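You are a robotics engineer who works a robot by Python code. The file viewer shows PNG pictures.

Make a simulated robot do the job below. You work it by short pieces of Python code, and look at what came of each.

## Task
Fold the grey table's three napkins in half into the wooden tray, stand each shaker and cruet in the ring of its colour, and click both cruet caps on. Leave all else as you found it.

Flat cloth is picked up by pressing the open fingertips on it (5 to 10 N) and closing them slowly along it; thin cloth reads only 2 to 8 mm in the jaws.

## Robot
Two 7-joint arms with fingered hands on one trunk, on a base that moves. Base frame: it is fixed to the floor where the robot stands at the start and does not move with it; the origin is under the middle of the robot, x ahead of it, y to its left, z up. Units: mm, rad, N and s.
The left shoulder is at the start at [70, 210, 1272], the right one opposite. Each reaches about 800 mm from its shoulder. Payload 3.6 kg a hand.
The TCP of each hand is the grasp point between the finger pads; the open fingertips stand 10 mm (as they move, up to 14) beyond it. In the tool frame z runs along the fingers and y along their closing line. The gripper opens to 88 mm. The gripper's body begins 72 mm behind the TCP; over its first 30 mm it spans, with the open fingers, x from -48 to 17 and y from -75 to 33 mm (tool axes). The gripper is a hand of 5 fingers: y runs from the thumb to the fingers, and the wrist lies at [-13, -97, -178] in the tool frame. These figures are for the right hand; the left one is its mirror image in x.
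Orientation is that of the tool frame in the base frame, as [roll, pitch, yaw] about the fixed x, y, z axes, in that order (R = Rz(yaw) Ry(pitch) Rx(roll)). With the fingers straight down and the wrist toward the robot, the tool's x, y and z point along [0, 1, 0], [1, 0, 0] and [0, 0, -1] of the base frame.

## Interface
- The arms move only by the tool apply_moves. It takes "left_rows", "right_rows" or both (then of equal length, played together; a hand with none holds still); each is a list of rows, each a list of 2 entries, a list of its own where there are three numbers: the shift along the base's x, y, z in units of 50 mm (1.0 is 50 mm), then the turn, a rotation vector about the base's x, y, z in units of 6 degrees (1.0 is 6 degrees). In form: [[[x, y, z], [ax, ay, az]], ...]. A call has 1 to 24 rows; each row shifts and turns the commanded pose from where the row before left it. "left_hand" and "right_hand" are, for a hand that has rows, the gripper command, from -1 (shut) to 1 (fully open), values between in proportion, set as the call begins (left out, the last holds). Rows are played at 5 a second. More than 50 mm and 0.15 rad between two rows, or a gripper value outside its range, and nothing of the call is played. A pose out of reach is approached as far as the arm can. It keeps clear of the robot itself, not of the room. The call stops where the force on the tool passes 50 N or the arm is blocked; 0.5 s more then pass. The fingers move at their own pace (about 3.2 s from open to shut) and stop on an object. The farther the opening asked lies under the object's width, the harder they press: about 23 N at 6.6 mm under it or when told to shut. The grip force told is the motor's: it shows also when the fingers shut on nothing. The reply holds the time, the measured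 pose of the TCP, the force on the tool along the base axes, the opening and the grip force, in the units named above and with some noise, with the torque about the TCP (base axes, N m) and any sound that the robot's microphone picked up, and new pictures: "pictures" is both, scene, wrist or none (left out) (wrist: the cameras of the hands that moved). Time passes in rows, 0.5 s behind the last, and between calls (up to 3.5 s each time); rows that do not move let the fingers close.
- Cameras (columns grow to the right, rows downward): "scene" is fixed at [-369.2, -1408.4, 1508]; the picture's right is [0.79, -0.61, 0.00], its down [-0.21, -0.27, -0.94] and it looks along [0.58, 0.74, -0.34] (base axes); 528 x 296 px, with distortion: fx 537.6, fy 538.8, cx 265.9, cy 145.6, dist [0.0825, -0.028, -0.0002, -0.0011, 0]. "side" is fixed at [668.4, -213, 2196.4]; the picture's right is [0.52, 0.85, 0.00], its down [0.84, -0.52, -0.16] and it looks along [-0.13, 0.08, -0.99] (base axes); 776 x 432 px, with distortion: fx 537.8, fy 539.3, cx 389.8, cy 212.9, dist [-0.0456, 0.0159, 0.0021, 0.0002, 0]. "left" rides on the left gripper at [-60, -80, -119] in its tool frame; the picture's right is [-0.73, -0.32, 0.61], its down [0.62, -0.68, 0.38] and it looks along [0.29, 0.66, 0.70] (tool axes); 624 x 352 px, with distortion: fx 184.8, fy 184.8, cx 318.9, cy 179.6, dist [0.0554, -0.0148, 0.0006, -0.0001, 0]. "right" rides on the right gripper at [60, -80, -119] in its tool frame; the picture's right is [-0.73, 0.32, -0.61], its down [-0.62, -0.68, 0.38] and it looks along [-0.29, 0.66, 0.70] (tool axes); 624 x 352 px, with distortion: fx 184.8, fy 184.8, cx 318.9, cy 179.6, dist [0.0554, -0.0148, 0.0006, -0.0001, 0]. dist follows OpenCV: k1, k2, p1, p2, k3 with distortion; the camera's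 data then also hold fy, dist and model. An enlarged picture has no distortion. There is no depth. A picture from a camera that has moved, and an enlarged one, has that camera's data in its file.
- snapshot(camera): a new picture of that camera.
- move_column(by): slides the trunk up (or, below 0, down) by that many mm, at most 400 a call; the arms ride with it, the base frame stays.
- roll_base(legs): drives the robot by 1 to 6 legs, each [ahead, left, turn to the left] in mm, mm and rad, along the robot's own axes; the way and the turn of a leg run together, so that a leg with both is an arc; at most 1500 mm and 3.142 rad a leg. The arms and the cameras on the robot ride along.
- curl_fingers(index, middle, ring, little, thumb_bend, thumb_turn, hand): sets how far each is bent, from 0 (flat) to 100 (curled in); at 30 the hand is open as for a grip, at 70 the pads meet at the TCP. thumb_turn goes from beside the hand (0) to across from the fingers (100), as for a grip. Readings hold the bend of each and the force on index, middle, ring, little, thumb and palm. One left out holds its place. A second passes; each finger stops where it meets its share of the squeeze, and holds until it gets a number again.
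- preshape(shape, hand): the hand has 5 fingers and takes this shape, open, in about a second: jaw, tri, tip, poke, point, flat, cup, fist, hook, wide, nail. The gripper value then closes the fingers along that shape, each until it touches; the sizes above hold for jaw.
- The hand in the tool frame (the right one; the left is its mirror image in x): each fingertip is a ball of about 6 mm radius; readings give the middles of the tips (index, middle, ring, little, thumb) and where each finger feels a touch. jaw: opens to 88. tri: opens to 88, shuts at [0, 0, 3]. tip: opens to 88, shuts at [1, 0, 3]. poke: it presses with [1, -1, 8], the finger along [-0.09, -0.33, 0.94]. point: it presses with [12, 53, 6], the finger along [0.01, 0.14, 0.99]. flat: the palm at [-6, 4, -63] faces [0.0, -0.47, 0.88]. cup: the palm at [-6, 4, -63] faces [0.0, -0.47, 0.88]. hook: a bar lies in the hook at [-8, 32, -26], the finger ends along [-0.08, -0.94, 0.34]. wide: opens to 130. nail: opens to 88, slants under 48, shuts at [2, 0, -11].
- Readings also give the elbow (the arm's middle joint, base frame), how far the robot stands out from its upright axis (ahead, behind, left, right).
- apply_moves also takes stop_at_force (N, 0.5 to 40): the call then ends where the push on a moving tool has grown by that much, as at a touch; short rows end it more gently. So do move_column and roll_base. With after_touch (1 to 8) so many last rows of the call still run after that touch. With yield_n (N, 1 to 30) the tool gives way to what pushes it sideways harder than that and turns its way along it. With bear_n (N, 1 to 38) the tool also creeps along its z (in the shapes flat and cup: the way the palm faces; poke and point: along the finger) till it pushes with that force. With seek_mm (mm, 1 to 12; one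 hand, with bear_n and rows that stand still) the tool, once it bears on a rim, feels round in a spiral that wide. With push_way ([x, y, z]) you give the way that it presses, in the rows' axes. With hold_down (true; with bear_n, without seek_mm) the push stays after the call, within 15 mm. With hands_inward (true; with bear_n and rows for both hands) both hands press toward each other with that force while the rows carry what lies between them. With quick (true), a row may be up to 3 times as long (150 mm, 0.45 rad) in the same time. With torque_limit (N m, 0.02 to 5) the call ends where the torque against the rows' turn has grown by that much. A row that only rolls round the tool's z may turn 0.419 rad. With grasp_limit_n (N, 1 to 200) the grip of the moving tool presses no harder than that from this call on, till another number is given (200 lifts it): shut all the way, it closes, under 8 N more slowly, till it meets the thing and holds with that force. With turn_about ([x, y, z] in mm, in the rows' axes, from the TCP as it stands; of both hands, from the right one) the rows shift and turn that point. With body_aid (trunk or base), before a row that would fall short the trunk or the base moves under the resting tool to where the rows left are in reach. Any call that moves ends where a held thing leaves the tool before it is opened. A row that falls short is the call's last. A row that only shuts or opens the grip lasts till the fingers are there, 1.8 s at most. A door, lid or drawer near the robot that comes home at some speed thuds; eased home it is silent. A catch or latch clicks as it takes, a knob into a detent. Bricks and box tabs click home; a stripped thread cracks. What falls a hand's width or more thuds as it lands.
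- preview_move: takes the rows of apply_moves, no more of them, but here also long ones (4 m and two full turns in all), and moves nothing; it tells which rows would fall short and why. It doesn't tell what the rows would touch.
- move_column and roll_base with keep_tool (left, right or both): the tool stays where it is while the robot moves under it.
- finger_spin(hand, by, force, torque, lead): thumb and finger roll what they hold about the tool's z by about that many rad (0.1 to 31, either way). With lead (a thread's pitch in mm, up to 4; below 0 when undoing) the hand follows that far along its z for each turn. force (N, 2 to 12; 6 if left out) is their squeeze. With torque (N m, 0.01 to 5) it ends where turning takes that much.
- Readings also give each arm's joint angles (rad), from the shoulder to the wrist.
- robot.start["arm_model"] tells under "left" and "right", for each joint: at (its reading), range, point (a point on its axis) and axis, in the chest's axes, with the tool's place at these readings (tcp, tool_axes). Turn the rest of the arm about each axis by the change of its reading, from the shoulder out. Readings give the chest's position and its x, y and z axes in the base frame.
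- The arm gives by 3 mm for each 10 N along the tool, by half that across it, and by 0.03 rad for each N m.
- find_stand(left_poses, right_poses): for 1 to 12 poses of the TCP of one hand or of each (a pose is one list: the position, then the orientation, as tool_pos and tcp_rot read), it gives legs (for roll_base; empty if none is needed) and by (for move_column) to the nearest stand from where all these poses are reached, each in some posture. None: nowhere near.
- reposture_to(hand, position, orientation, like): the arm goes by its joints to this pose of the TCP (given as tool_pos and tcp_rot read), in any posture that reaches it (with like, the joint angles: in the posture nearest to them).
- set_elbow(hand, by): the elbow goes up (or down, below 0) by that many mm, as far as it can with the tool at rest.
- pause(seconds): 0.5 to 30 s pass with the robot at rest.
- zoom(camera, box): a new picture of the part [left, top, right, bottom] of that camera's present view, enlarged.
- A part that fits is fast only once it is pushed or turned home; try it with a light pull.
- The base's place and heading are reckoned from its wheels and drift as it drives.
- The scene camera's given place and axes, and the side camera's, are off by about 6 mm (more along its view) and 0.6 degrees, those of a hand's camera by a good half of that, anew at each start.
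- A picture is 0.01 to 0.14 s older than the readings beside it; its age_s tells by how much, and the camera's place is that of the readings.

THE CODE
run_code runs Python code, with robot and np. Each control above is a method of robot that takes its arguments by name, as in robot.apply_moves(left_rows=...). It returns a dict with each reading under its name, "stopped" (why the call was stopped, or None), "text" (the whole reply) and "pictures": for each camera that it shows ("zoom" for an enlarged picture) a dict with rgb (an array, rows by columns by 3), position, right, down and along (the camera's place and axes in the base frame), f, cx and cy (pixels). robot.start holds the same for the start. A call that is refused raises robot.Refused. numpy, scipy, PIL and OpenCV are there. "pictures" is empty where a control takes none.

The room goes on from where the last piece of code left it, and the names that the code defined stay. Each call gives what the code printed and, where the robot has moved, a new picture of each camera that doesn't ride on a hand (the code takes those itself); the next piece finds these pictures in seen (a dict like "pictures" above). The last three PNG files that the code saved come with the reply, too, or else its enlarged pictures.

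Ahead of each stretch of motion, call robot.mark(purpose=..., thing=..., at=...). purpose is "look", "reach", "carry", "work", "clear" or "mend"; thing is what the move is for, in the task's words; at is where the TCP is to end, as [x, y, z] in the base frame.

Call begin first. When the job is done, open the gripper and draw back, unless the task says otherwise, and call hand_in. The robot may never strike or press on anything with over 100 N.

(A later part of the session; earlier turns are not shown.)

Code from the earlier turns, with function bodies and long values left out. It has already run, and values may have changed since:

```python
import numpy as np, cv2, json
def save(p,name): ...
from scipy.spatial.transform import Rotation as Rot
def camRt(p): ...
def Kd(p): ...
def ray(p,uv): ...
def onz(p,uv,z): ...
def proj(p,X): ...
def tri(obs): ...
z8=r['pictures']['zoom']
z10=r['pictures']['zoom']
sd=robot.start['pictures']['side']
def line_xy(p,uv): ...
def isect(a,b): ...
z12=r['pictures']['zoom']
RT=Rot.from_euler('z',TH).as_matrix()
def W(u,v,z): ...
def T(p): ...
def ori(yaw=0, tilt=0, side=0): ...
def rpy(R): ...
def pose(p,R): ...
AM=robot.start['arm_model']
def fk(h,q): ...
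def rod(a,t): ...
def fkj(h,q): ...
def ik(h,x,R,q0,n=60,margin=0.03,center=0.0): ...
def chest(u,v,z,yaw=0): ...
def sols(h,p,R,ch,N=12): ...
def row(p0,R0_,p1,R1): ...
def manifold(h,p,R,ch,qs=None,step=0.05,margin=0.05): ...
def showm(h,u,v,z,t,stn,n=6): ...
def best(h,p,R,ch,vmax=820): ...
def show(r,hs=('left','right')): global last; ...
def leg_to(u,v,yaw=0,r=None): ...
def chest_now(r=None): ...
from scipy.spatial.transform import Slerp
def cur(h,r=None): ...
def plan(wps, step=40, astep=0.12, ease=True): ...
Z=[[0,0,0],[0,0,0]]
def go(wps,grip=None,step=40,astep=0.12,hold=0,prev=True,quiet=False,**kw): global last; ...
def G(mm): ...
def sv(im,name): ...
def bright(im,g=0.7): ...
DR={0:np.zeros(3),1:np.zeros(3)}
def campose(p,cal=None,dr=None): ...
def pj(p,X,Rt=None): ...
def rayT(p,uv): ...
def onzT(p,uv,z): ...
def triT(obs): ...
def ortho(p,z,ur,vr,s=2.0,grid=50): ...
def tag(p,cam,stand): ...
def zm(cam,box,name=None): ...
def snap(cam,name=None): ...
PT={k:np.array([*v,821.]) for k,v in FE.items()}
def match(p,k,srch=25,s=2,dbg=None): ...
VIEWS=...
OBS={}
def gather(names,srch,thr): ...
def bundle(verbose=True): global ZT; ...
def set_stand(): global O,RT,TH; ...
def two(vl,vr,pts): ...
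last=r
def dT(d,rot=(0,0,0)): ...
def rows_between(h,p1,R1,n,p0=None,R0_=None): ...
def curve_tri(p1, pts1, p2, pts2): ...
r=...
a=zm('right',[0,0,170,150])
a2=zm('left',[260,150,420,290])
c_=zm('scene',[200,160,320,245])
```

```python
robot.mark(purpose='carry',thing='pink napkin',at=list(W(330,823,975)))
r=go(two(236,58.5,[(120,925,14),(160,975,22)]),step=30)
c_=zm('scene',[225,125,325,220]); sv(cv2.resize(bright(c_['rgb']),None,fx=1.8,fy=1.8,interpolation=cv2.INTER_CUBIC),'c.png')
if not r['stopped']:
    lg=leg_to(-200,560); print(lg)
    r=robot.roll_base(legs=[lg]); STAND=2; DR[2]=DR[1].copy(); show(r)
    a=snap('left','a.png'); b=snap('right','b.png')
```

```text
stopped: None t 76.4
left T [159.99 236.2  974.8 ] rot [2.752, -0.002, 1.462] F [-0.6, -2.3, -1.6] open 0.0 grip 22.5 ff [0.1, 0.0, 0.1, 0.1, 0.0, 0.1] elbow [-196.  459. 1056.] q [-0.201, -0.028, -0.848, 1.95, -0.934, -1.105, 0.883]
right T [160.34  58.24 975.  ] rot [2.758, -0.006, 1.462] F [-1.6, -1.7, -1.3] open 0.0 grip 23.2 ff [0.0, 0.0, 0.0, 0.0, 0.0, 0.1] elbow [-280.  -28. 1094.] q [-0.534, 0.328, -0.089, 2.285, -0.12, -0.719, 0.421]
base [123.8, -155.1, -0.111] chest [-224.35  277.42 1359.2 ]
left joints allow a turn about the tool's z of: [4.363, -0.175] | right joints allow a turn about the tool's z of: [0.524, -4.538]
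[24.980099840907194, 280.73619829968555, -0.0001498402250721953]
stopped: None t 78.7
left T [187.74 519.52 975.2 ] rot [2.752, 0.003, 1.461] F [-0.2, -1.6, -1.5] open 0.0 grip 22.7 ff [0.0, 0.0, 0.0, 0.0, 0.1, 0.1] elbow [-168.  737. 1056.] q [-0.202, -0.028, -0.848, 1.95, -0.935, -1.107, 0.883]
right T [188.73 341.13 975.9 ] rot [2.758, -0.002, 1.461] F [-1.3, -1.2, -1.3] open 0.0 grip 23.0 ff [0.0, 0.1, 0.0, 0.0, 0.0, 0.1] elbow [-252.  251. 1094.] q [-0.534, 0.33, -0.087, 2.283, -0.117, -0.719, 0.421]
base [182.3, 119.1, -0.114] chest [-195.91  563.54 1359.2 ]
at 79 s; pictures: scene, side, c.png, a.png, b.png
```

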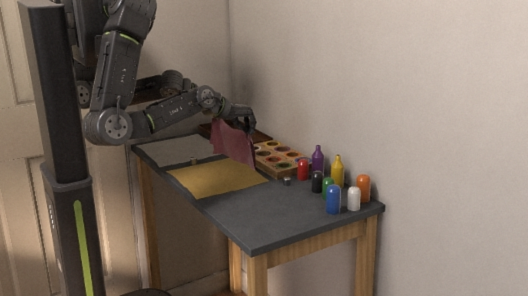

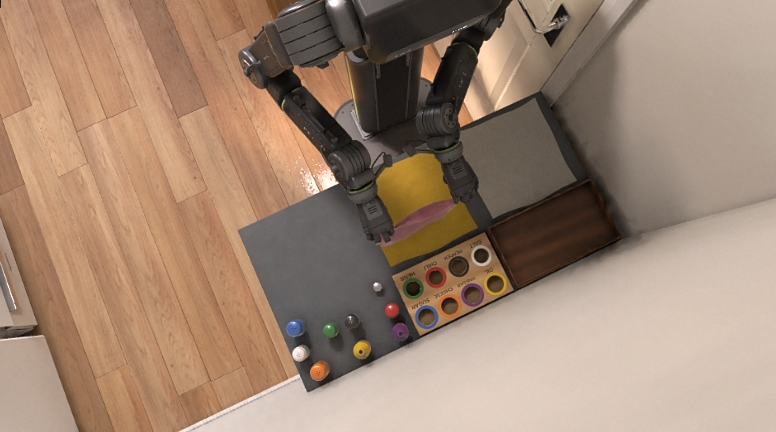

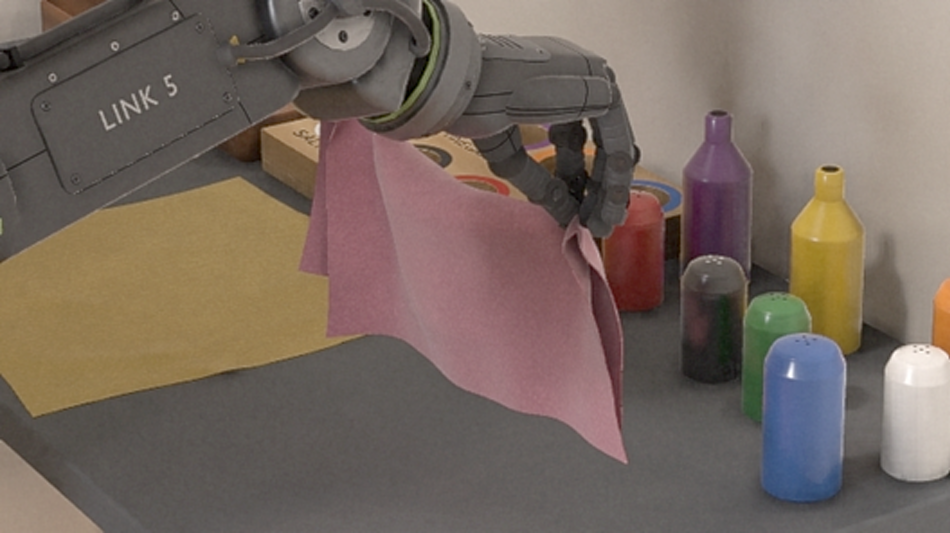

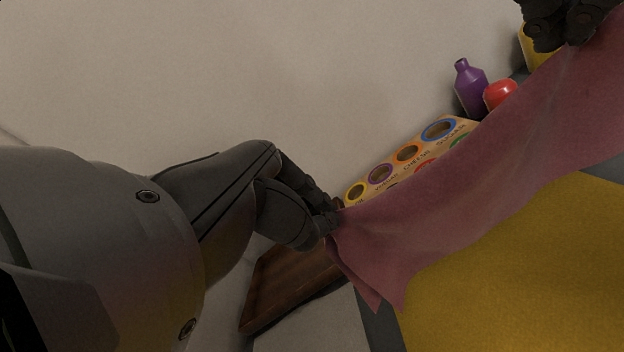

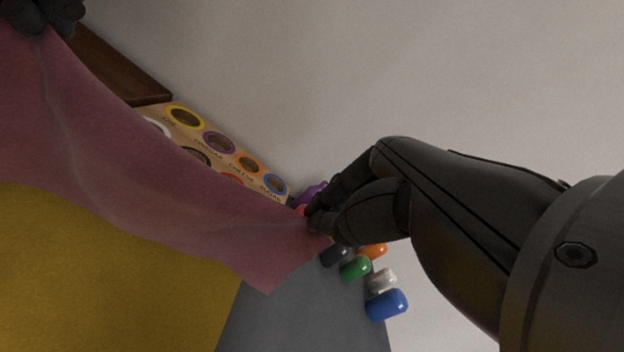

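```python
def add_view(name,p,keys,srch=14,thr=0.8):
    VIEWS[name]=p; s_=''
    for k in keys:
        m=match(p,k,srch=srch)
        if m and m[1]>thr and np.abs(m[2]).max()<srch-1.5: OBS[(name,k)]=m[0]; s_+=f' {k}:{m[1]:.2f}({m[2][0]:.1f},{m[2][1]:.1f})'
    print(name,s_)
RINGS=[k for k in PT if k[0]=='r']
a1=zm('left',[330,100,480,220]); b1=zm('right',[140,80,310,215]); 
add_view('l4',a1,['r_yellow','r_purple','r_orange','r_blue']); add_view('r4',b1,['r_yellow','r_purple','r_orange','r_blue'])
add_view('l4b',a,['gFL','gFR','yFL','yFR']); 
ZPRI=802.3
bundle(); set_stand()
a2=zm('left',[300,200,450,330],'a.png'); c_=zm('scene',[195,110,275,180]); sv(cv2.resize(bright(c_['rgb']),None,fx=1.8,fy=1.8,interpolation=cv2.INTER_CUBIC),'c.png'); b2=zm('right',[220,190,350,310],'b.png')
print(T(last['left_tool_pos']),T(last['right_tool_pos']))
```

```text
l4  r_yellow:0.88(0.6,-4.6) r_purple:0.87(0.5,-4.4) r_orange:0.90(0.6,-3.8) r_blue:0.92(0.2,-3.5)
r4  r_yellow:0.90(1.1,-4.9) r_purple:0.87(1.0,-4.8) r_orange:0.90(1.2,-4.4) r_blue:0.91(1.0,-4.3)
l4b  gFL:0.87(3.1,-5.7)
cal {'side': array([ 0.19, -0.69,  4.09, -1.62,  1.52,  3.99]), 'scene': array([ -1.38,   2.7 ,   5.96,  12.65,   2.01, -11.93]), 'left': array([-1.8 , -0.81, -5.13, -2.94,  3.59,  5.54]), 'right': array([ 0.29,  0.13,  8.43,  4.3 ,  0.12, -2.5 ])}
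drift {0: array([0., 0., 0.]), 1: array([-0.08,  0.26, -1.  ]), 2: array([-1.67,  3.17,  4.34])} z [np.float64(802.3512354467914), np.float64(829.4304693408974)]
pl0 11 med 0.8 max 0.9 r_orange
zl1 9 med 0.5 max 0.6 r_yellow
pr0 7 med 0.5 max 0.7 r_orange
zr1 5 med 0.2 max 0.2 yFR
pl1 9 med 0.5 max 1.5 pFL
pr1 2 med 0.4 max 0.6 yFR
pl2 4 med 0.6 max 0.7 yFL
pl3 1 med 0.2 max 0.2 pFR
pr3 2 med 0.2 max 0.2 yFR
z6 12 med 0.2 max 3.4 gFL
z7 12 med 0.3 max 4.0 gFL
zc_rack 6 med 0.3 max 0.4 r_yellow
l4 4 med 0.2 max 0.3 r_yellow
r4 4 med 0.2 max 0.2 r_blue
l4b 1 med 0.7 max 0.7 gFL
ref 4 med 0.2 max 0.7 pFL
ref 8 med 0.1 max 1.2 gFR
ref 8 med 0.1 max 0.2 r_white
[185.27 522.66 975.2 ] [187.29 344.28 975.9 ]
at 80 s; pictures: a.png, c.png, b.png
```

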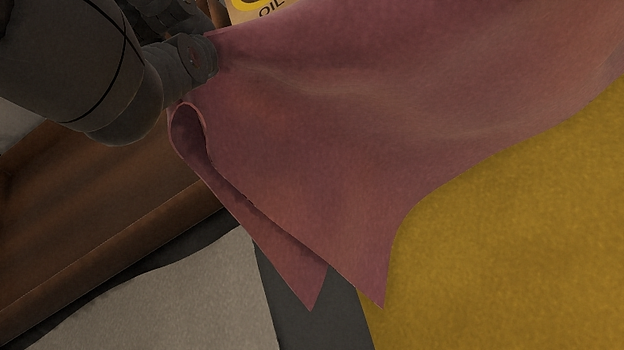

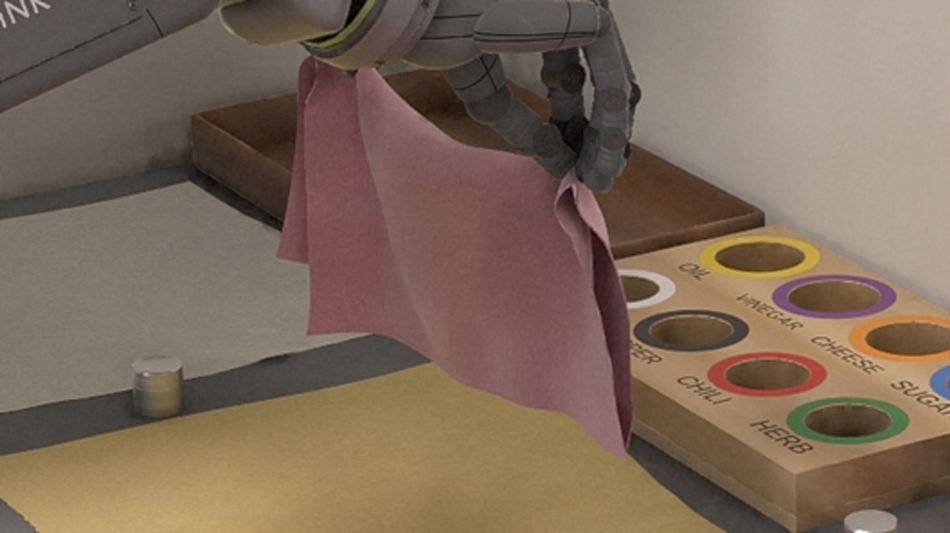

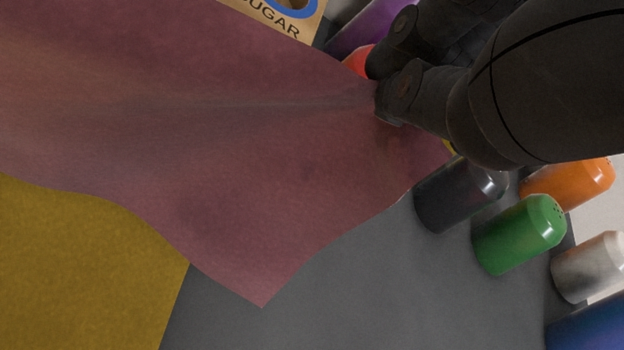

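```python
print('near L',triT([(c_,(308/1.8,334/1.8)),(a2,(384,309))])); print('far L',triT([(c_,(277/1.8,258/1.8)),(a2,(310,312))])); print('R',triT([(c_,(626/1.8,459/1.8)),(b2,(263,307))]))
def lxy(p,uv):
    t,v=rayT(p,uv); return t[:2],v[:2]/np.linalg.norm(v[:2])
print('corner',isect(lxy(z12,(142,30)),lxy(sd,(776,198))),isect(lxy(z12,(142,30)),lxy(sd,(700,217))))
print('rim',triT([(c_,(192/1.8,114/1.8)),(z10,(502,45))]),triT([(c_,(764/1.8,211/1.8)),(z10,(262,396))]))
robot.mark(purpose='carry',thing='pink napkin',at=list(W(395,822,950)))
r=go(two(670,492,[(250,975,25)]),step=35)
```

```text
near L (array([160.21, 537.52, 840.41]), array([0.9, 0.9]))
far L (array([153.48, 550.81, 873.96]), array([0.58, 0.58]))
R (array([187.6 , 301.79, 857.57]), array([0.17, 0.17]))
corner [439.87 917.93] [437.1  912.64]
rim (array([263.11, 884.68, 830.41]), array([0.9, 0.9])) (array([430.7, 582.1, 832.8]), array([0.73, 0.73]))
stopped: stopped in row 5 (left hand): the arm was blocked (forearm on something outside); the commanded pose is now the measured one t 81.0
left T [209.3  572.61 975.7 ] rot [2.737, -0.002, 1.454] F [-0.8, -1.8, -1.5] open 0.0 grip 23.0 ff [0.1, 0.0, 0.0, 0.1, 0.0, 0.0] elbow [-150.  798. 1053.] q [-0.133, 0.162, -0.794, 2.042, -0.763, -1.105, 0.902]
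right T [213.31 400.5  973.1 ] rot [2.738, -0.011, 1.464] F [-2.1, -1.2, -1.1] open 0.0 grip 23.0 ff [0.0, 0.0, 0.1, 0.1, 0.0, 0.0] elbow [-220.  289. 1071.] q [-0.396, 0.22, -0.276, 2.21, -0.333, -0.791, 0.492]
base [183.1, 119.6, -0.116] chest [-198.82  554.07 1359.4 ]
left joints allow a turn about the tool's z of: [5.061, -0.524] | right joints allow a turn about the tool's z of: [0.349, -4.712] | the left forearm leant on something, up to 30 N | stops so far: 1 | stopped in row 5 (left hand): the arm was blocked (forearm on something outside); the commanded pose is now the measured one
at 81 s; pictures: scene, side
```

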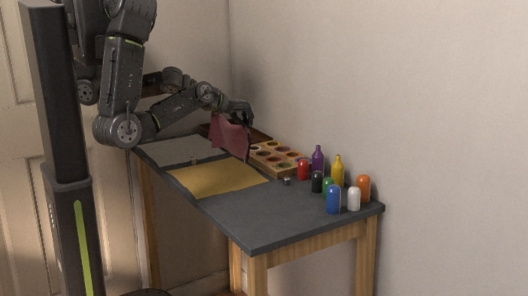

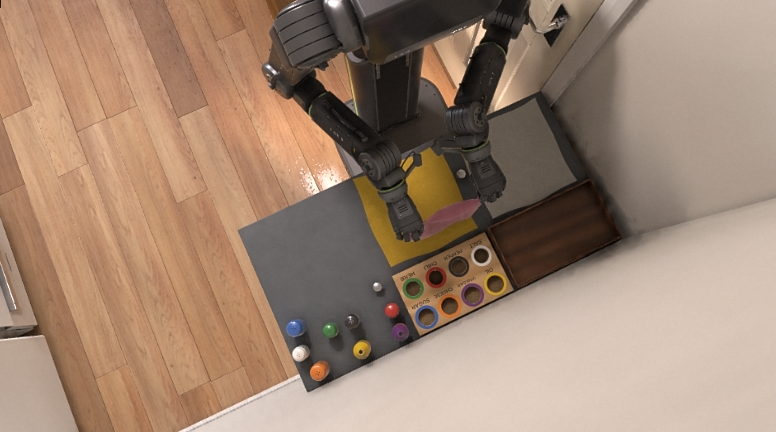

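```python
a=zm('side',[460,0,600,80],'a.png'); c_=zm('scene',[50,50,150,130],'c.png')
print(last['text'])
print(last['stands out'])
```

```text
clock: 81.0
left_tool_pos: [590.3, 84.7, 975.7]
left_tcp_rot: [2.737, -0.002, 1.454]
left_wrist_force: [-0.8, -1.8, -1.5]
left_wrist_torque: [0.08, -0.2, 0.19]
left_opening: 0.0
left_grip_force: 23.0
left_shape: jaw
left_bend: [71.0, 74.0, 72.0, 72.0, 62.0, 100.0]
left_finger forces: [0.1, 0.0, 0.0, 0.1, 0.0, 0.0]
left_fingertips: [[-4.6, -0.9, 3.5], [9.0, -4.8, 0.6], [23.2, -2.2, 1.2], [34.7, 0.1, -10.3], [-2.6, -8.0, 0.5]]
left_joint angles: [-0.133, 0.162, -0.794, 2.042, -0.763, -1.105, 0.902]
left_elbow: [260.0, 350.0, 1053.0]
right_tool_pos: [574.2, -86.7, 973.1]
right_tcp_rot: [2.738, -0.011, 1.464]
right_wrist_force: [-2.1, -1.2, -1.1]
right_wrist_torque: [0.07, -0.29, 0.11]
right_opening: 0.0
right_grip_force: 23.0
right_shape: jaw
right_bend: [70.0, 71.0, 72.0, 72.0, 70.0, 100.0]
right_finger forces: [0.0, 0.0, 0.1, 0.1, 0.0, 0.0]
right_fingertips: [[5.4, 3.0, 2.8], [-7.7, 2.0, 4.5], [-23.5, -1.7, 0.1], [-35.1, 1.2, -9.5], [-0.5, -2.8, 2.4]]
right_joint angles: [-0.396, 0.22, -0.276, 2.21, -0.333, -0.791, 0.492]
right_elbow: [131.0, -147.0, 1071.0]
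left joints allow a turn about the tool's z of: [5.061, -0.524]
right joints allow a turn about the tool's z of: [0.349, -4.712]
the left forearm leant on something, up to 30 N
trunk travel left (down, up): [-895.0, 45.0]
robot x, y, heading: [183.1, 119.6, -0.116]
stands out: [440.0, 270.0, 310.0, 330.0]
chest position: [182.8, 113.9, 1359.4]
chest axes: [[0.9932, -0.1166, -0.0008], [0.1166, 0.9932, 0.0032], [0.0005, -0.0033, 1.0]]
stops so far: 1
stopped in row 5 (left hand): the arm was blocked (forearm on something outside); the commanded pose is now the measured one
[440.0, 270.0, 310.0, 330.0]
at 83 s; pictures: a.png, c.png
```

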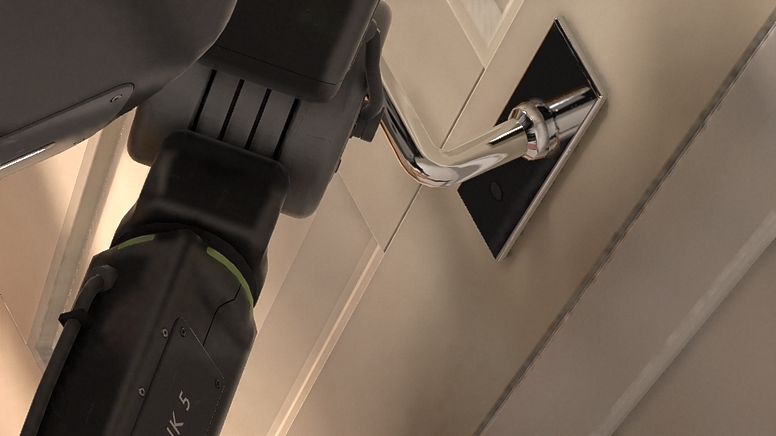

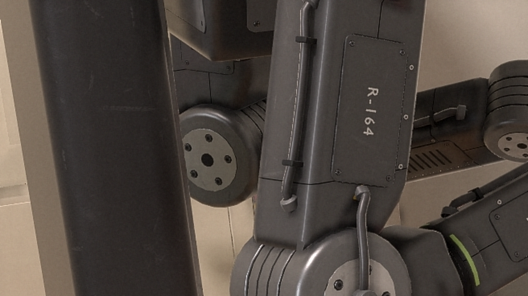

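```python
hz=a
for z in (1000,1030,1060,1090): print(z,onzT(hz,(432,172),z),onzT(hz,(585,98),z),onzT(z8,(531,56),z))
robot.mark(purpose='mend',thing='pink napkin',at=list(W(200,540,975)))
r=go({'left':[(W(200,540,975),ori(0,23))],'right':[(W(200,364,975),ori(0,23))]},step=15)
a=zm('side',[460,0,600,80],'a.png')
def minnorm(h,q0,wps,ch,wt=None,n=12):
    c,Rc=ch; q=np.array(q0,float); x0,R0_,_,_=fkj(h,q); out=[]; wt=np.ones(7) if wt is None else np.array(wt)
    for p,R in wps:
        x1=Rc.T@(p-c); R1=Rc.T@R; sl=Slerp([0,1],Rot.from_matrix([R0_,R1]))
        for s in np.linspace(0,1,n+1)[1:]:
            xt=x0+(x1-x0)*s; Rt=sl(s).as_matrix()
            for k in range(3):
                x,Rr,pts,J=fkj(h,q); e=np.r_[(xt-x)/200,Rot.from_matrix(Rt@Rr.T).as_rotvec()]
                Jw=J*wt
                for _ in range(2):
                    dq=wt*(Jw.T@np.linalg.solve(Jw@Jw.T+1e-5*np.eye(6),e))
                    bl=((q+dq<AM[h]['lo'])|(q+dq>AM[h]['hi']))
                    if not bl.any(): break
                    Jw[:,bl]=0
                q=np.clip(q+dq,AM[h]['lo'],AM[h]['hi'])
        x,Rr,pts,J=fkj(h,q); out.append((q.copy(),T(Rc@pts[3]+c),np.linalg.norm(x-x1))); x0,R0_=x1,R1
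    return out
def test(h,qa,qb):
    x,R,_,_=fkj(h,np.array(qb)); o=minnorm(h,qa,[(x,R)],(np.zeros(3),np.eye(3))); print(h,o[0][0]-np.array(qb))
test('left',[-0.202,-0.028,-0.848,1.95,-0.935,-1.107,0.883],[-0.133,0.162,-0.794,2.042,-0.763,-1.105,0.902])
test('left',[-0.218,-0.017,-0.812,2.03,-0.723,-1.265,0.737],[-0.094,-0.012,-0.808,1.536,-0.602,-1.068,0.979])
test('left',[-0.185,0.005,-0.892,1.988,-0.822,-1.243,0.857],[-0.257,0.051,-0.916,1.543,-1.08,-0.942,1.347])
test('right',[-0.719,0.623,0.749,2.513,0.894,-1.33,0.15],[-0.41,0.4,-0.176,2.154,0.045,-1.054,0.412])
test('right',[-0.534,0.33,-0.087,2.283,-0.117,-0.719,0.421],[-0.396,0.22,-0.276,2.21,-0.333,-0.791,0.492])
test('right',[-0.564,0.365,-0.096,2.325,-0.079,-0.845,0.422],[-0.648,0.187,-0.08,1.841,-0.265,-0.291,0.44])
```

```text
1000 [-100.7   869.42 1000.  ] [-103.52  948.47 1000.  ] [-115.42  859.3  1000.  ]
1030 [ -90.08  854.66 1030.  ] [ -92.82  931.72 1030.  ] [-104.42  844.79 1030.  ]
1060 [ -79.45  839.9  1060.  ] [ -82.12  914.97 1060.  ] [ -93.42  830.29 1060.  ]
1090 [ -68.83  825.14 1090.  ] [ -71.43  898.23 1090.  ] [ -82.43  815.78 1090.  ]
stopped: None t 84.2
left T [200.2  542.14 975.2 ] rot [2.735, 0.006, 1.46] F [-0.5, -1.6, -0.9] open 0.0 grip 23.4 ff [0.1, 0.0, 0.0, 0.0, 0.0, 0.0] elbow [-153.  770. 1052.] q [-0.138, 0.073, -0.845, 1.983, -0.852, -1.121, 0.925]
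right T [198.7  362.03 976.  ] rot [2.742, 0.01, 1.45] F [-1.8, -1.1, -1.7] open 0.0 grip 23.2 ff [0.0, 0.1, 0.0, 0.0, 0.0, 0.0] elbow [-238.  262. 1084.] q [-0.471, 0.304, -0.182, 2.262, -0.255, -0.759, 0.492]
base [183.1, 119.8, -0.116] chest [-199.13  557.56 1359.4 ]
left joints allow a turn about the tool's z of: [4.712, -0.349] | right joints allow a turn about the tool's z of: [0.349, -4.538] | the left forearm leant on something, up to 11 N | stops so far: 1
left [-0.05 -0.05  0.05  0.   -0.01  0.05 -0.06]
left [-0.05 -0.05  0.07  0.   -0.04  0.04 -0.07]
left [ 0.01  0.01 -0.01 -0.    0.01 -0.01  0.01]
right [-0.02 -0.11  0.07 -0.    0.01 -0.01 -0.14]
right [-0.02 -0.07  0.04 -0.    0.04  0.02 -0.1 ]
right [ 0.    0.01 -0.    0.   -0.01 -0.    0.02]
at 84 s; pictures: scene, side, a.png
```

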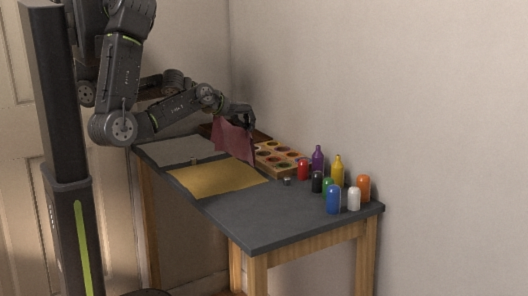

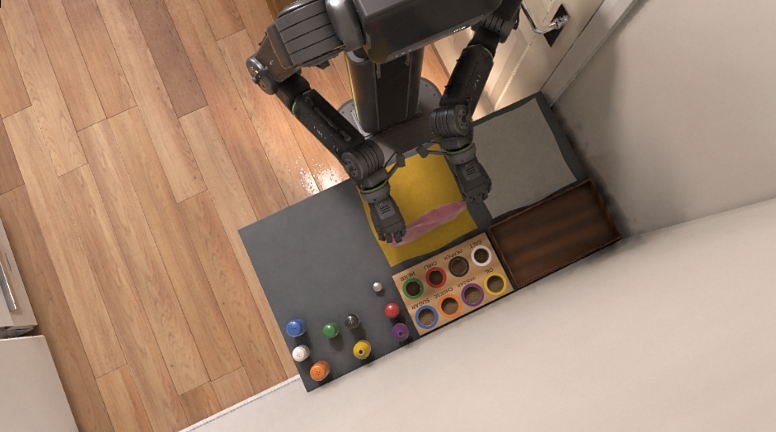

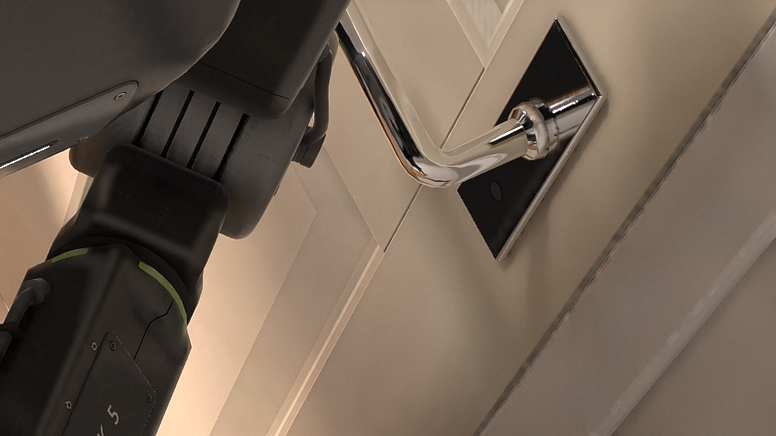

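```python
def marg(h,q): return min((q-AM[h]['lo']).min(),(AM[h]['hi']-q).min())
seq=[(330,0,975,25),(400,0,945,28),(300,0,835,10),(280,0,900,10),(126,5,880,0),(126,5,811,0),(140,5,960,20)]
for stn in [(-170,490,1360,25),(-200,500,1360,20),(-190,520,1360,20),(-150,470,1360,25),(-200,530,1360,15)]:
    ch=chest(*stn); print(stn)
    for h,v0 in (('left',822),('right',644)):
        o=minnorm(h,last[h+'_joint angles'],[(W(u,v0+dv,z),ori(0,t)) for u,dv,z,t in seq],ch)
        print('  ',h,' | '.join('%.2f %s%s'%(marg(h,q),e.round().astype(int),'!' if er>2 else '') for q,e,er in o))
```

```text
(-170, 490, 1360, 25)
   left 0.88 [-119  890 1122] | 0.70 [ -52  854 1130] | 0.80 [ -90  866 1117] | 0.77 [-123  899 1128] | 0.63 [-230  936 1153] | 0.84 [-219  910 1126] | 0.42 [-281  932 1163]
   right 0.01 [ -60  448 1079] | 0.09 [   3  449 1077] | 0.03 [ -39  448 1077] | 0.00 [ -70  444 1079] | 0.00 [-156  413 1096] | 0.04 [-131  411 1085] | 0.06 [-171  391 1099]
(-200, 500, 1360, 20)
   left 0.87 [-118  896 1122] | 0.71 [ -51  856 1132] | 0.80 [ -89  869 1117] | 0.77 [-122  905 1127] | 0.64 [-227  947 1150] | 0.81 [-218  920 1124] | 0.42 [-277  945 1158]
   right 0.02 [ -66  455 1080] | 0.09 [   0  455 1088] | 0.04 [ -43  455 1081] | 0.00 [ -79  455 1081] | 0.00 [-174  428 1090] | 0.04 [-150  424 1081] | 0.06 [-193  407 1092]
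(-190, 520, 1360, 20)
   left 0.83 [-116  907 1113] | 0.70 [ -53  869 1120] | 0.79 [ -92  882 1107] | 0.72 [-121  916 1117] | 0.59 [-226  956 1140] | 0.77 [-219  930 1116] | 0.38 [-275  954 1150]
   right 0.05 [ -71  462 1075] | 0.11 [  -7  463 1079] | 0.06 [ -51  462 1075] | 0.01 [ -87  466 1078] | 0.00 [-184  440 1097] | 0.04 [-161  436 1085] | 0.06 [-206  418 1101]
(-150, 470, 1360, 25)
   left 0.91 [-119  886 1129] | 0.78 [ -52  852 1130] | 0.88 [ -88  863 1121] | 0.81 [-122  895 1136] | 0.61 [-226  929 1170] | 0.87 [-214  903 1140] | 0.41 [-279  922 1183]
   right 0.00 [ -45  430 1081] | 0.08 [  17  433 1079] | 0.02 [ -23  432 1079] | 0.00 [ -53  426 1080] | 0.00 [-133  395 1096] | 0.03 [-107  396 1085] | 0.07 [-144  375 1096]
(-200, 530, 1360, 15)
   left 0.80 [-113  918 1112] | 0.75 [ -52  879 1115] | 0.84 [ -91  893 1104] | 0.70 [-118  927 1116] | 0.56 [-219  969 1143] | 0.76 [-214  941 1118] | 0.35 [-269  966 1153]
   right 0.04 [ -75  468 1078] | 0.09 [ -10  468 1087] | 0.05 [ -54  468 1079] | 0.01 [ -91  472 1080] | 0.00 [-195  452 1095] | 0.04 [-172  446 1084] | 0.06 [-220  431 1099]
at 84 s; pictures: none, as the robot has not moved
```

```python
def nullmove(h,q,ch,f,margin=0.05,step=0.02):
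    c,Rc=ch; q=np.array(q,float); x,R,pts,J=fkj(h,q); bestq=q; bv=f(T(Rc@pts[3]+c))
    for sg in (1,-1):
        qq=q.copy(); prev=None; pv=f(T(Rc@pts[3]+c))
        for k in range(200):
            J=fkj(h,qq)[3]; n=np.linalg.svd(J)[2][-1]
            if prev is None: n=n*np.sign(n[2])*sg
            elif n@prev<0: n=-n
            prev=n; q1=qq+step*n
            if marg(h,q1)<min(margin,marg(h,qq)): break
            q1,p1=ik(h,x,R,q1,margin=0,n=8)
            if q1 is None: break
            v=f(T(Rc@p1[3]+c))
            if v>pv+0.2: break
            qq=q1; pv=v
            if v<bv: bv=v; bestq=qq
    return bestq
def sim(h,q,seq,ch,v0):
    s=[]
    for it in seq:
        if it=='low':
            if h=='left':
                q=nullmove(h,q,ch,lambda e:e[2]); s.append('low %.2f %s'%(marg(h,q),T(ch[1]@fkj(h,q)[2][3]+ch[0]).round().astype(int)))
            continue
        u,dv,z,t=it; q,e,er=minnorm(h,q,[(W(u,v0+dv,z),ori(0,t))],ch)[0]; s.append('%.2f %s%s'%(marg(h,q),e.round().astype(int),'!' if er>2 else ''))
    print('  ',h,' | '.join(s)); return q
seq=['low',(300,-200,975,25),'low',(340,-90,975,25),'low',(380,0,975,25),'low',(400,0,945,28),(300,0,835,10),(280,0,900,10),(126,5,880,0),'low',(126,5,811,0),(140,5,960,20)]
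for stn in [(-170,510,1360,0),(-170,480,1360,0),(-140,500,1400,0),(-140,500,1400,-10)]:
    ch=chest(*stn); print(stn)
    for h,v0 in (('left',822),('right',644)): sim(h,last[h+'_joint angles'],seq,ch,v0)
```

```text
(-170, 510, 1360, 0)
   left low 0.25 [-112  733 1052] | 0.43 [ -81  828 1072] | low 0.48 [-135  735 1054] | 0.57 [-103  824 1069] | low 0.40 [-112  722 1052] | 0.64 [ -72  798 1063] | low 0.42 [ -57  738 1056] | 0.45 [ -48  746 1058] | 0.43 [ -96  738 1052] | 0.40 [-120  732 1053] | 0.36 [-238  722 1083] | low 0.08 [-187  643 1075] | 0.12 [-181  653 1070] | 0.06 [-223  637 1090]
   right 0.35 [-134  328 1055] | 0.07 [ -85  413 1074] | 0.00 [  -1  437 1103] | 0.01 [  21  435 1112] | 0.00 [ -19  437 1097] | 0.02 [ -60  433 1085] | 0.08 [-166  420 1083] | 0.08 [-143  417 1078] | 0.15 [-184  400 1080]
(-170, 480, 1360, 0)
   left low 0.25 [-112  703 1052] | 0.46 [ -87  823 1082] | low 0.45 [-145  701 1055] | 0.58 [-110  794 1069] | low 0.38 [-108  692 1052] | 0.62 [ -66  766 1063] | low 0.44 [ -47  715 1058] | 0.46 [ -39  722 1060] | 0.44 [ -87  715 1053] | 0.41 [-110  708 1052] | 0.36 [-225  695 1077] | low 0.11 [-167  622 1067] | 0.13 [-162  631 1064] | 0.07 [-196  612 1077]
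   right 0.27 [-132  323 1058] | 0.02 [ -78  398 1081] | 0.00 [  27  410 1118] | 0.00 [  54  412 1135] | 0.00 [  23  413 1117] | 0.10 [  -2  386 1093] | 0.05 [ -91  370 1069] | 0.13 [ -80  378 1072] | 0.01 [-105  360 1066]
(-140, 500, 1400, 0)
   left low 0.25 [ -82  723 1092] | 0.52 [ -80  830 1116] | low 0.52 [-137  737 1100] | 0.61 [-103  829 1117] | low 0.37 [-113  707 1095] | 0.64 [ -72  788 1102] | low 0.39 [ -53  721 1093] | 0.44 [ -42  735 1094] | 0.42 [ -80  727 1092] | 0.37 [-110  713 1094] | 0.33 [-219  703 1130] | low 0.06 [-163  627 1118] | 0.11 [-152  644 1110] | 0.03 [-199  618 1135]
   right 0.29 [-139  336 1103] | 0.01 [ -87  418 1120] | 0.01 [  12  426 1137] | 0.00 [  41  428 1149] | 0.00 [  22  430 1142] | 0.08 [ -26  409 1119] | 0.14 [-124  393 1114] | 0.10 [ -95  403 1114] | 0.21 [-140  374 1111]
(-140, 500, 1400, -10)
   left low 0.25 [ -44  710 1092] | 0.45 [ -56  851 1134] | low 0.45 [-138  733 1112] | 0.52 [-101  828 1129] | low 0.28 [-109  682 1101] | 0.56 [ -67  764 1101] | low 0.34 [ -41  696 1092] | 0.39 [ -31  708 1092] | 0.35 [ -68  702 1094] | 0.28 [ -96  688 1098] | 0.17 [-198  673 1139] | low 0.05 [-168  635 1128] | 0.11 [-152  650 1118] | 0.00 [-205  628 1152]
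   right 0.26 [-143  345 1101] | 0.02 [ -83  410 1121] | 0.00 [  52  400 1166] | 0.00 [  77  398 1184]! | 0.00 [-360  434 1305]! | 0.00 [-266  417 1172]! | 0.00 [-257  415 1165]! | 0.00 [-255  415 1163]! | 0.00 [-255  415 1163]!
at 84 s; pictures: none, as the robot has not moved
```

```python
for stn in [(-175,370,1360,0),(-175,330,1360,0)]:
    ch=chest(*stn); print(stn); d=stn[1]-545
    qs={}
    for h,v0 in (('left',822),('right',644)): qs[h]=sim(h,last[h+'_joint angles'],[(250,d-150,980,25),(270,d,980,25),'low'],ch,v0)
    ch=chest(-175,545,1360,0)
    for h,v0 in (('left',822),('right',644)): sim(h,qs[h],[(400,0,945,28),(300,0,835,10),(280,0,900,10),(126,5,880,0),(126,5,811,0),(140,5,960,20),(400,0,945,28)],ch,v0)
```

```text
(-175, 370, 1360, 0)
   left 0.35 [-134  701 1077] | 0.40 [-142  806 1151] | low 0.31 [-166  562 1058]
   right 0.31 [-184  202 1065] | 0.02 [-133  290 1082]
   left 0.37 [ -50  754 1057] | 0.34 [ -99  746 1052] | 0.30 [-122  736 1053] | 0.27 [-239  726 1083] | 0.29 [-228  732 1078] | 0.20 [-284  734 1109] | 0.35 [ -49  750 1058]
   right 0.00 [  -8  468 1100] | 0.00 [ -50  468 1088] | 0.00 [ -89  469 1083] | 0.05 [-201  459 1094] | 0.07 [-178  452 1084] | 0.13 [-227  438 1095] | 0.00 [  -7  467 1100]
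(-175, 330, 1360, 0)
   left 0.35 [-134  661 1077] | 0.40 [-142  766 1151] | low 0.31 [-166  522 1058]
   right 0.31 [-184  162 1065] | 0.02 [-133  250 1082]
   left 0.37 [ -50  754 1057] | 0.34 [ -99  746 1052] | 0.30 [-122  736 1053] | 0.27 [-239  726 1083] | 0.29 [-228  732 1078] | 0.20 [-284  734 1109] | 0.35 [ -49  750 1058]
   right 0.00 [  -8  468 1100] | 0.00 [ -50  468 1088] | 0.00 [ -89  469 1083] | 0.05 [-201  459 1094] | 0.07 [-178  452 1084] | 0.13 [-227  438 1095] | 0.00 [  -7  467 1100]
at 84 s; pictures: none, as the robot has not moved
```

```python
robot.mark(purpose='mend',thing='pink napkin',at=list(W(265,627,980)))
lg=leg_to(-178,350); print(lg)
r=robot.roll_base(legs=[lg]); show(r)
r=go(two(480,303,[(250,980,25)]),step=35)
```

```text
[21.113915029837152, -209.9780022328448, -0.0009185577757847424]
stopped: None t 86.6
left T [223.13 333.99 975.1 ] rot [2.735, 0.006, 1.46] F [-0.6, -1.9, -1.6] open 0.0 grip 23.3 ff [0.0, 0.0, 0.1, 0.0, 0.0, 0.0] elbow [-130.  563. 1052.] q [-0.138, 0.073, -0.845, 1.983, -0.852, -1.119, 0.925]
right T [221.63 153.89 975.8 ] rot [2.742, 0.01, 1.45] F [-1.5, -1.1, -1.9] open 0.0 grip 22.3 ff [0.0, 0.1, 0.0, 0.0, 0.1, 0.0] elbow [-215.   54. 1084.] q [-0.473, 0.304, -0.182, 2.262, -0.255, -0.759, 0.492]
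base [182.3, -90.0, -0.117] chest [-176.26  349.11 1359.4 ]
stops so far: 1
stopped: None t 89.4
left T [250.06 481.04 980.  ] rot [2.707, -0.002, 1.455] F [-0.6, -1.7, -1.5] open 0.0 grip 23.0 ff [0.1, 0.0, 0.0, 0.1, 0.0, 0.0] elbow [-129.  690. 1080.] q [-0.162, 0.485, -0.618, 2.173, -0.536, -0.991, 0.96]
right T [249.53 304.67 980.6 ] rot [2.705, 0.005, 1.452] F [-1.3, -1.1, -1.4] open 0.0 grip 23.0 ff [0.0, 0.1, 0.1, 0.0, 0.1, 0.1] elbow [-131.  102. 1055.] q [-0.154, 0.188, -0.693, 2.068, -0.712, -1.028, 0.846]
base [182.3, -90.0, -0.117] chest [-175.79  351.98 1359.4 ]
left joints allow a turn about the tool's z of: [4.712, -1.047] | right joints allow a turn about the tool's z of: [0.524, -5.061] | stops so far: 1
at 89 s; pictures: scene, side
```

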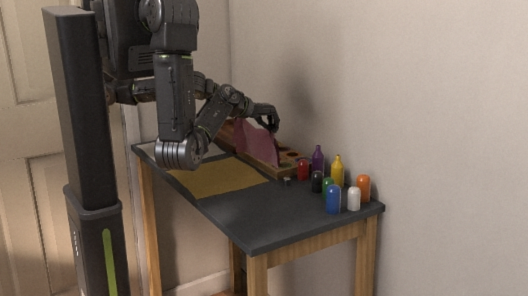

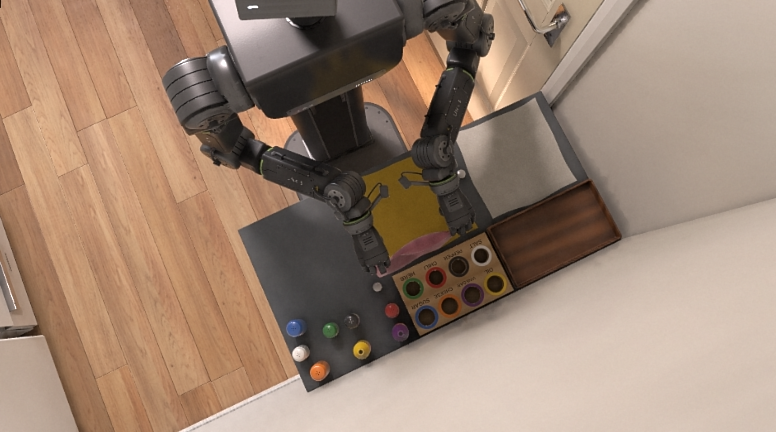

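```python
r=go(two(630,453,[(290,980,25)]),step=35)
if not r['stopped']:
    r=robot.set_elbow(hand='left',by=-200); show(r)
```

```text
stopped: None t 91.2
left T [290.2  630.54 980.4 ] rot [2.7, 0.006, 1.451] F [-0.8, -1.9, -1.3] open 0.0 grip 23.2 ff [0.0, 0.0, 0.0, 0.0, 0.0, 0.1] elbow [-124.  787. 1150.] q [-0.211, 0.857, -0.347, 2.065, -0.215, -0.677, 1.072]
right T [289.59 453.96 979.6 ] rot [2.702, 0.002, 1.457] F [-1.9, -1.4, -1.5] open 0.0 grip 22.8 ff [0.1, 0.1, 0.0, 0.1, 0.1, 0.0] elbow [ -22.  188. 1067.] q [0.236, -0.07, -1.031, 1.602, -0.785, -1.239, 1.124]
base [182.3, -90.1, -0.117] chest [-175.18  353.66 1359.4 ]
left joints allow a turn about the tool's z of: [0.873, -1.396] | right joints allow a turn about the tool's z of: [0.0, -3.665] | stops so far: 1
stopped: None t 93.0
left T [289.47 630.76 979.7 ] rot [2.7, 0.006, 1.453] F [-0.6, -1.4, -1.6] open 0.0 grip 23.1 ff [0.1, 0.0, 0.1, 0.0, 0.0, 0.1] elbow [-159.  587. 1057.] q [-0.264, 0.059, 0.234, 2.061, 0.365, -0.75, -0.264]
right T [289.99 454.01 979.8 ] rot [2.704, 0.0, 1.457] F [-1.2, -1.4, -1.5] open 0.0 grip 23.0 ff [0.0, 0.0, 0.0, 0.0, 0.0, 0.0] elbow [ -21.  188. 1068.] q [0.237, -0.072, -1.031, 1.6, -0.782, -1.237, 1.124]
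base [182.3, -90.0, -0.117] chest [-175.32  353.14 1359.7 ]
left hand out of reach, approached as far as the arm can: row 1 | stops so far: 1
at 93 s; pictures: scene, side
```

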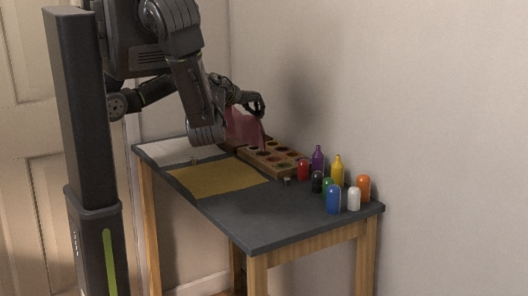

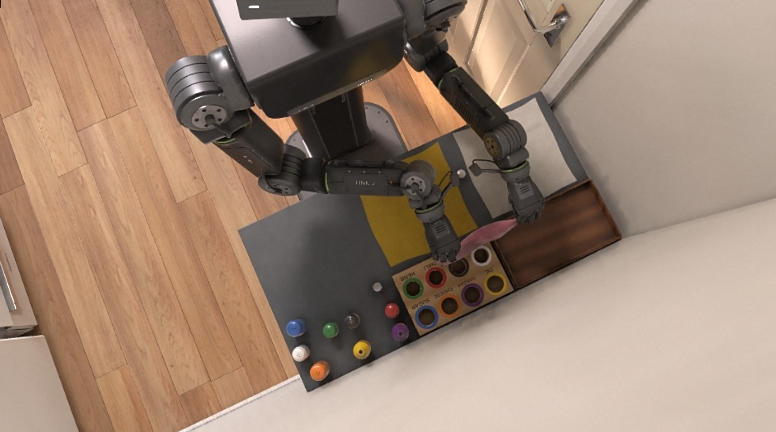

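```python
r=go(two(665,488,[(300,980,25)]),step=20,quiet=True)
r=robot.set_elbow(hand='left',by=-30); show(r)
d=665-822
rows=plan(two(665,488,[(400,945,28),(300,835,10),(280,900,10),(126,880,0),(126,811,0)]),step=60,astep=0.3,ease=False)
print(robot.preview_move(left_rows=rows['left'],right_rows=rows['right'])['text'][:600])
```

```text
stopped: None t 95.6
left T [299.98 665.52 980.2 ] rot [2.709, 0.002, 1.451] F [-0.5, -1.9, -1.5] open 0.0 grip 23.2 ff [0.1, 0.0, 0.0, 0.0, 0.0, 0.1] elbow [-148.  620. 1059.] q [-0.227, 0.162, 0.271, 2.0, 0.452, -0.754, -0.257]
right T [299.57 488.16 980.  ] rot [2.709, -0.002, 1.456] F [-1.6, -1.1, -1.0] open 0.0 grip 23.0 ff [0.0, 0.0, 0.0, 0.0, 0.0, 0.0] elbow [  54.  192. 1102.] q [0.536, -0.073, -1.323, 1.456, -0.552, -1.405, 1.384]
base [182.3, -90.0, -0.117] chest [-174.96  353.49 1359.4 ]
left hand out of reach, approached as far as the arm can: row 1 | stops so far: 1
every row is in reach
left fingertips at the last pose, as now bent (base frame): [[517.0, 180.0, 808.0], [513.0, 195.0, 811.0], [519.0, 208.0, 811.0], [522.0, 220.0, 822.0], [510.0, 184.0, 811.0]]
right fingertips at the last pose, as now bent (base frame): [[501.0, 15.0, 808.0], [499.0, 1.0, 807.0], [493.0, -13.0, 811.0], [494.0, -27.0, 821.0], [495.0, 9.0, 809.0]]
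at 96 s; pictures: scene, side
```

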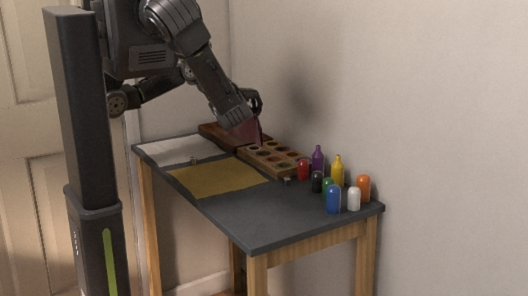

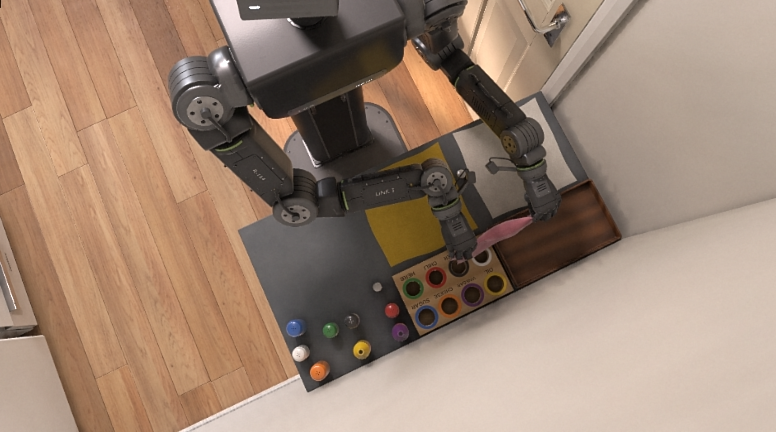

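```python
ch=chest_now(); q0=np.array(last['left_joint angles'])
q1=nullmove('left',q0,ch,lambda e:abs(e[1]-548)); print(q1)
x0,R0_,_,_=fkj('left',q0)
for a in (0.25,0.5,0.75,1):
    x,R,pts,_=fkj('left',q0+(q1-q0)*a); print((RT.T@ch[1]@(x-x0)).round(1),T(ch[1]@pts[3]+ch[0]))
ch2=chest(-175,510.5,1360,0)
sim('left',q1,[(400,0,945,28),(300,0,835,10),(280,0,900,10),(126,5,880,0),(126,5,811,0),(140,5,960,20),(400,0,945,28)],ch2,822)
```

```text
[-0.13 -0.09  0.46  2.    0.52 -0.89 -0.6 ]
[1.2 2.2 1.5] [-141.57  603.83 1055.24]
[1.5 3.  1.9] [-135.    585.71 1052.83]
[1.  2.3 1.4] [-128.22  567.5  1051.63]
[-0. -0. -0.] [-121.31  549.25 1051.66]
   left 0.37 [ -40  723 1059] | 0.34 [ -87  716 1053] | 0.30 [-108  705 1052] | 0.25 [-222  690 1076] | 0.27 [-212  696 1072] | 0.24 [-264  690 1097] | 0.36 [ -38  720 1060]
at 96 s; pictures: none, as the robot has not moved
```

```python
p,R=cur('left')
r=robot.reposture_to(hand='left',position=[float(a) for a in W(300,663.5,980)],orientation=[float(a) for a in rpy(ori(0,25))],like=[float(a) for a in q1]); show(r)
if not r['stopped'] and T(r['left_elbow'])[1]<585:
    robot.mark(purpose='carry',thing='pink napkin',at=list(W(305,822,980)))
    x,y,hd=r['robot x, y, heading']; ub,vb,_=T([x,y,0]); print(ub,vb)
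    r=robot.roll_base(legs=[leg_to(ub+8,vb+158)]); STAND=3; DR[3]=DR[2].copy(); show(r)
    a=snap('left','a.png'); b=snap('right','b.png')
```

```text
stopped: None t 96.9
left T [299.93 664.31 979.4 ] rot [2.709, 0.0, 1.454] F [-0.6, -1.8, -1.4] open 0.0 grip 22.5 ff [0.0, 0.1, 0.0, 0.0, 0.1, 0.0] elbow [-149.  623. 1061.] q [-0.232, 0.176, 0.257, 1.998, 0.442, -0.744, -0.234]
right T [299.62 487.76 980.  ] rot [2.709, -0.002, 1.456] F [-1.4, -1.1, -1.0] open 0.0 grip 23.0 ff [0.1, 0.0, 0.0, 0.1, 0.0, 0.0] elbow [  54.  192. 1102.] q [0.536, -0.073, -1.323, 1.456, -0.552, -1.405, 1.384]
base [182.3, -90.0, -0.117] chest [-174.92  353.19 1359.5 ]
stops so far: 1
at 97 s; pictures: scene, side
```

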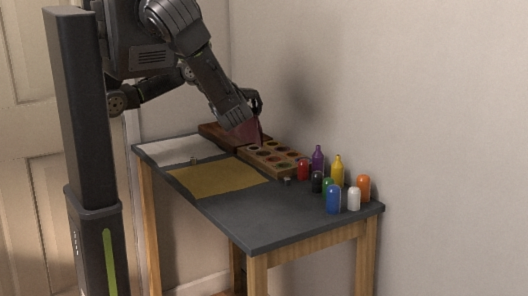

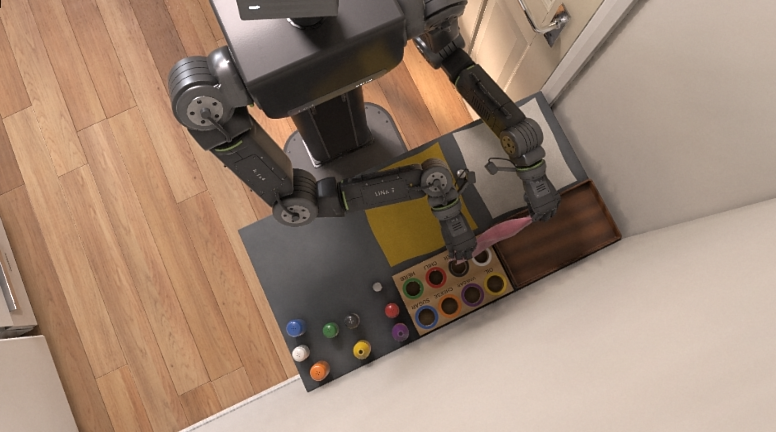

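```python
ch=chest_now(); q0=np.array(last['left_joint angles'])
q1=nullmove('left',q0,ch,lambda e:abs(e[1]-574)); print(q1)
robot.mark(purpose='mend',thing='pink napkin',at=list(W(300,664,980)))
r=robot.reposture_to(hand='left',position=[float(a) for a in W(300,664,980)],orientation=[float(a) for a in rpy(ori(0,25))],like=[float(a) for a in q1]); show(r)
```

```text
[-0.17 -0.01  0.39  2.    0.5  -0.84 -0.49]
stopped: None t 98.1
left T [299.85 664.1  979.9 ] rot [2.709, 0.002, 1.451] F [-0.9, -1.5, -1.5] open 0.0 grip 22.8 ff [0.1, 0.1, 0.0, 0.1, 0.0, 0.0] elbow [-136.  580. 1053.] q [-0.183, 0.024, 0.363, 2.002, 0.494, -0.822, -0.445]
right T [299.5  487.95 980.1 ] rot [2.709, -0.002, 1.456] F [-1.3, -1.3, -1.2] open 0.0 grip 22.6 ff [0.1, 0.0, 0.0, 0.0, 0.1, 0.0] elbow [  54.  192. 1102.] q [0.536, -0.073, -1.323, 1.456, -0.552, -1.405, 1.382]
base [182.3, -90.0, -0.117] chest [-174.93  353.29 1359.3 ]
stops so far: 1
at 98 s; pictures: scene, side
```

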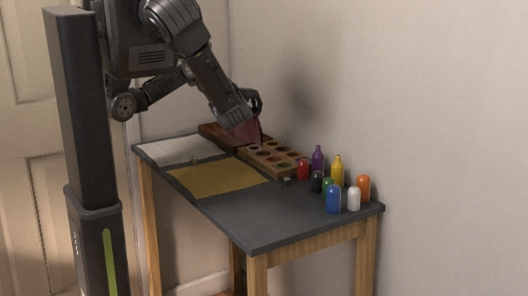

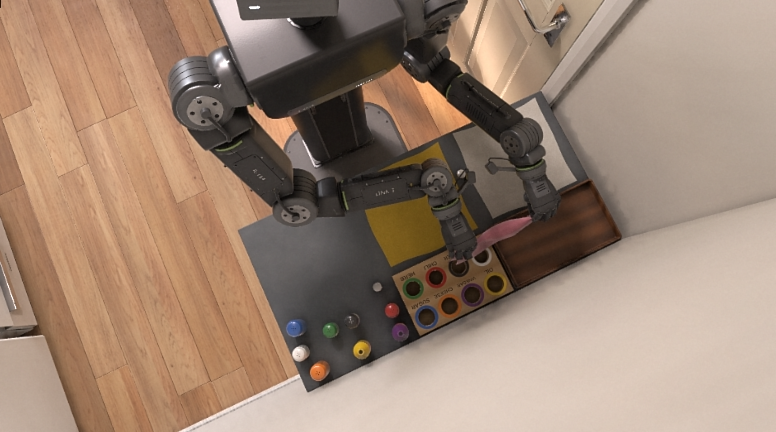

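```python
robot.mark(purpose='carry',thing='pink napkin',at=list(W(305,826,980)))
x,y,hd=last['robot x, y, heading']; ub,vb,_=T([x,y,0]); print(ub,vb)
r=robot.roll_base(legs=[leg_to(ub+8,vb+162)]); STAND=3; DR[3]=DR[2].copy(); show(r)
a=snap('left','a.png'); b=snap('right','b.png'); c_=zm('side',[470,0,650,280],'c.png')
```

```text
-175.5312233568788 351.50729851771484
stopped: None t 100.3
left T [308.22 827.69 979.2 ] rot [2.709, 0.002, 1.455] F [-0.7, -1.8, -1.8] open 0.0 grip 23.1 ff [0.0, 0.0, 0.1, 0.0, 0.0, 0.0] elbow [-128.  742. 1053.] q [-0.183, 0.024, 0.363, 2.0, 0.494, -0.82, -0.443]
right T [308.07 651.57 979.9 ] rot [2.709, 0.0, 1.457] F [-1.6, -1.0, -1.0] open 0.0 grip 22.9 ff [0.1, 0.1, 0.0, 0.0, 0.0, 0.0] elbow [  62.  354. 1102.] q [0.536, -0.075, -1.323, 1.456, -0.552, -1.405, 1.382]
base [207.9, 69.0, -0.112] chest [-166.22  516.52 1359.3 ]
stops so far: 1
at 101 s; pictures: scene, side, a.png, b.png, c.png
```

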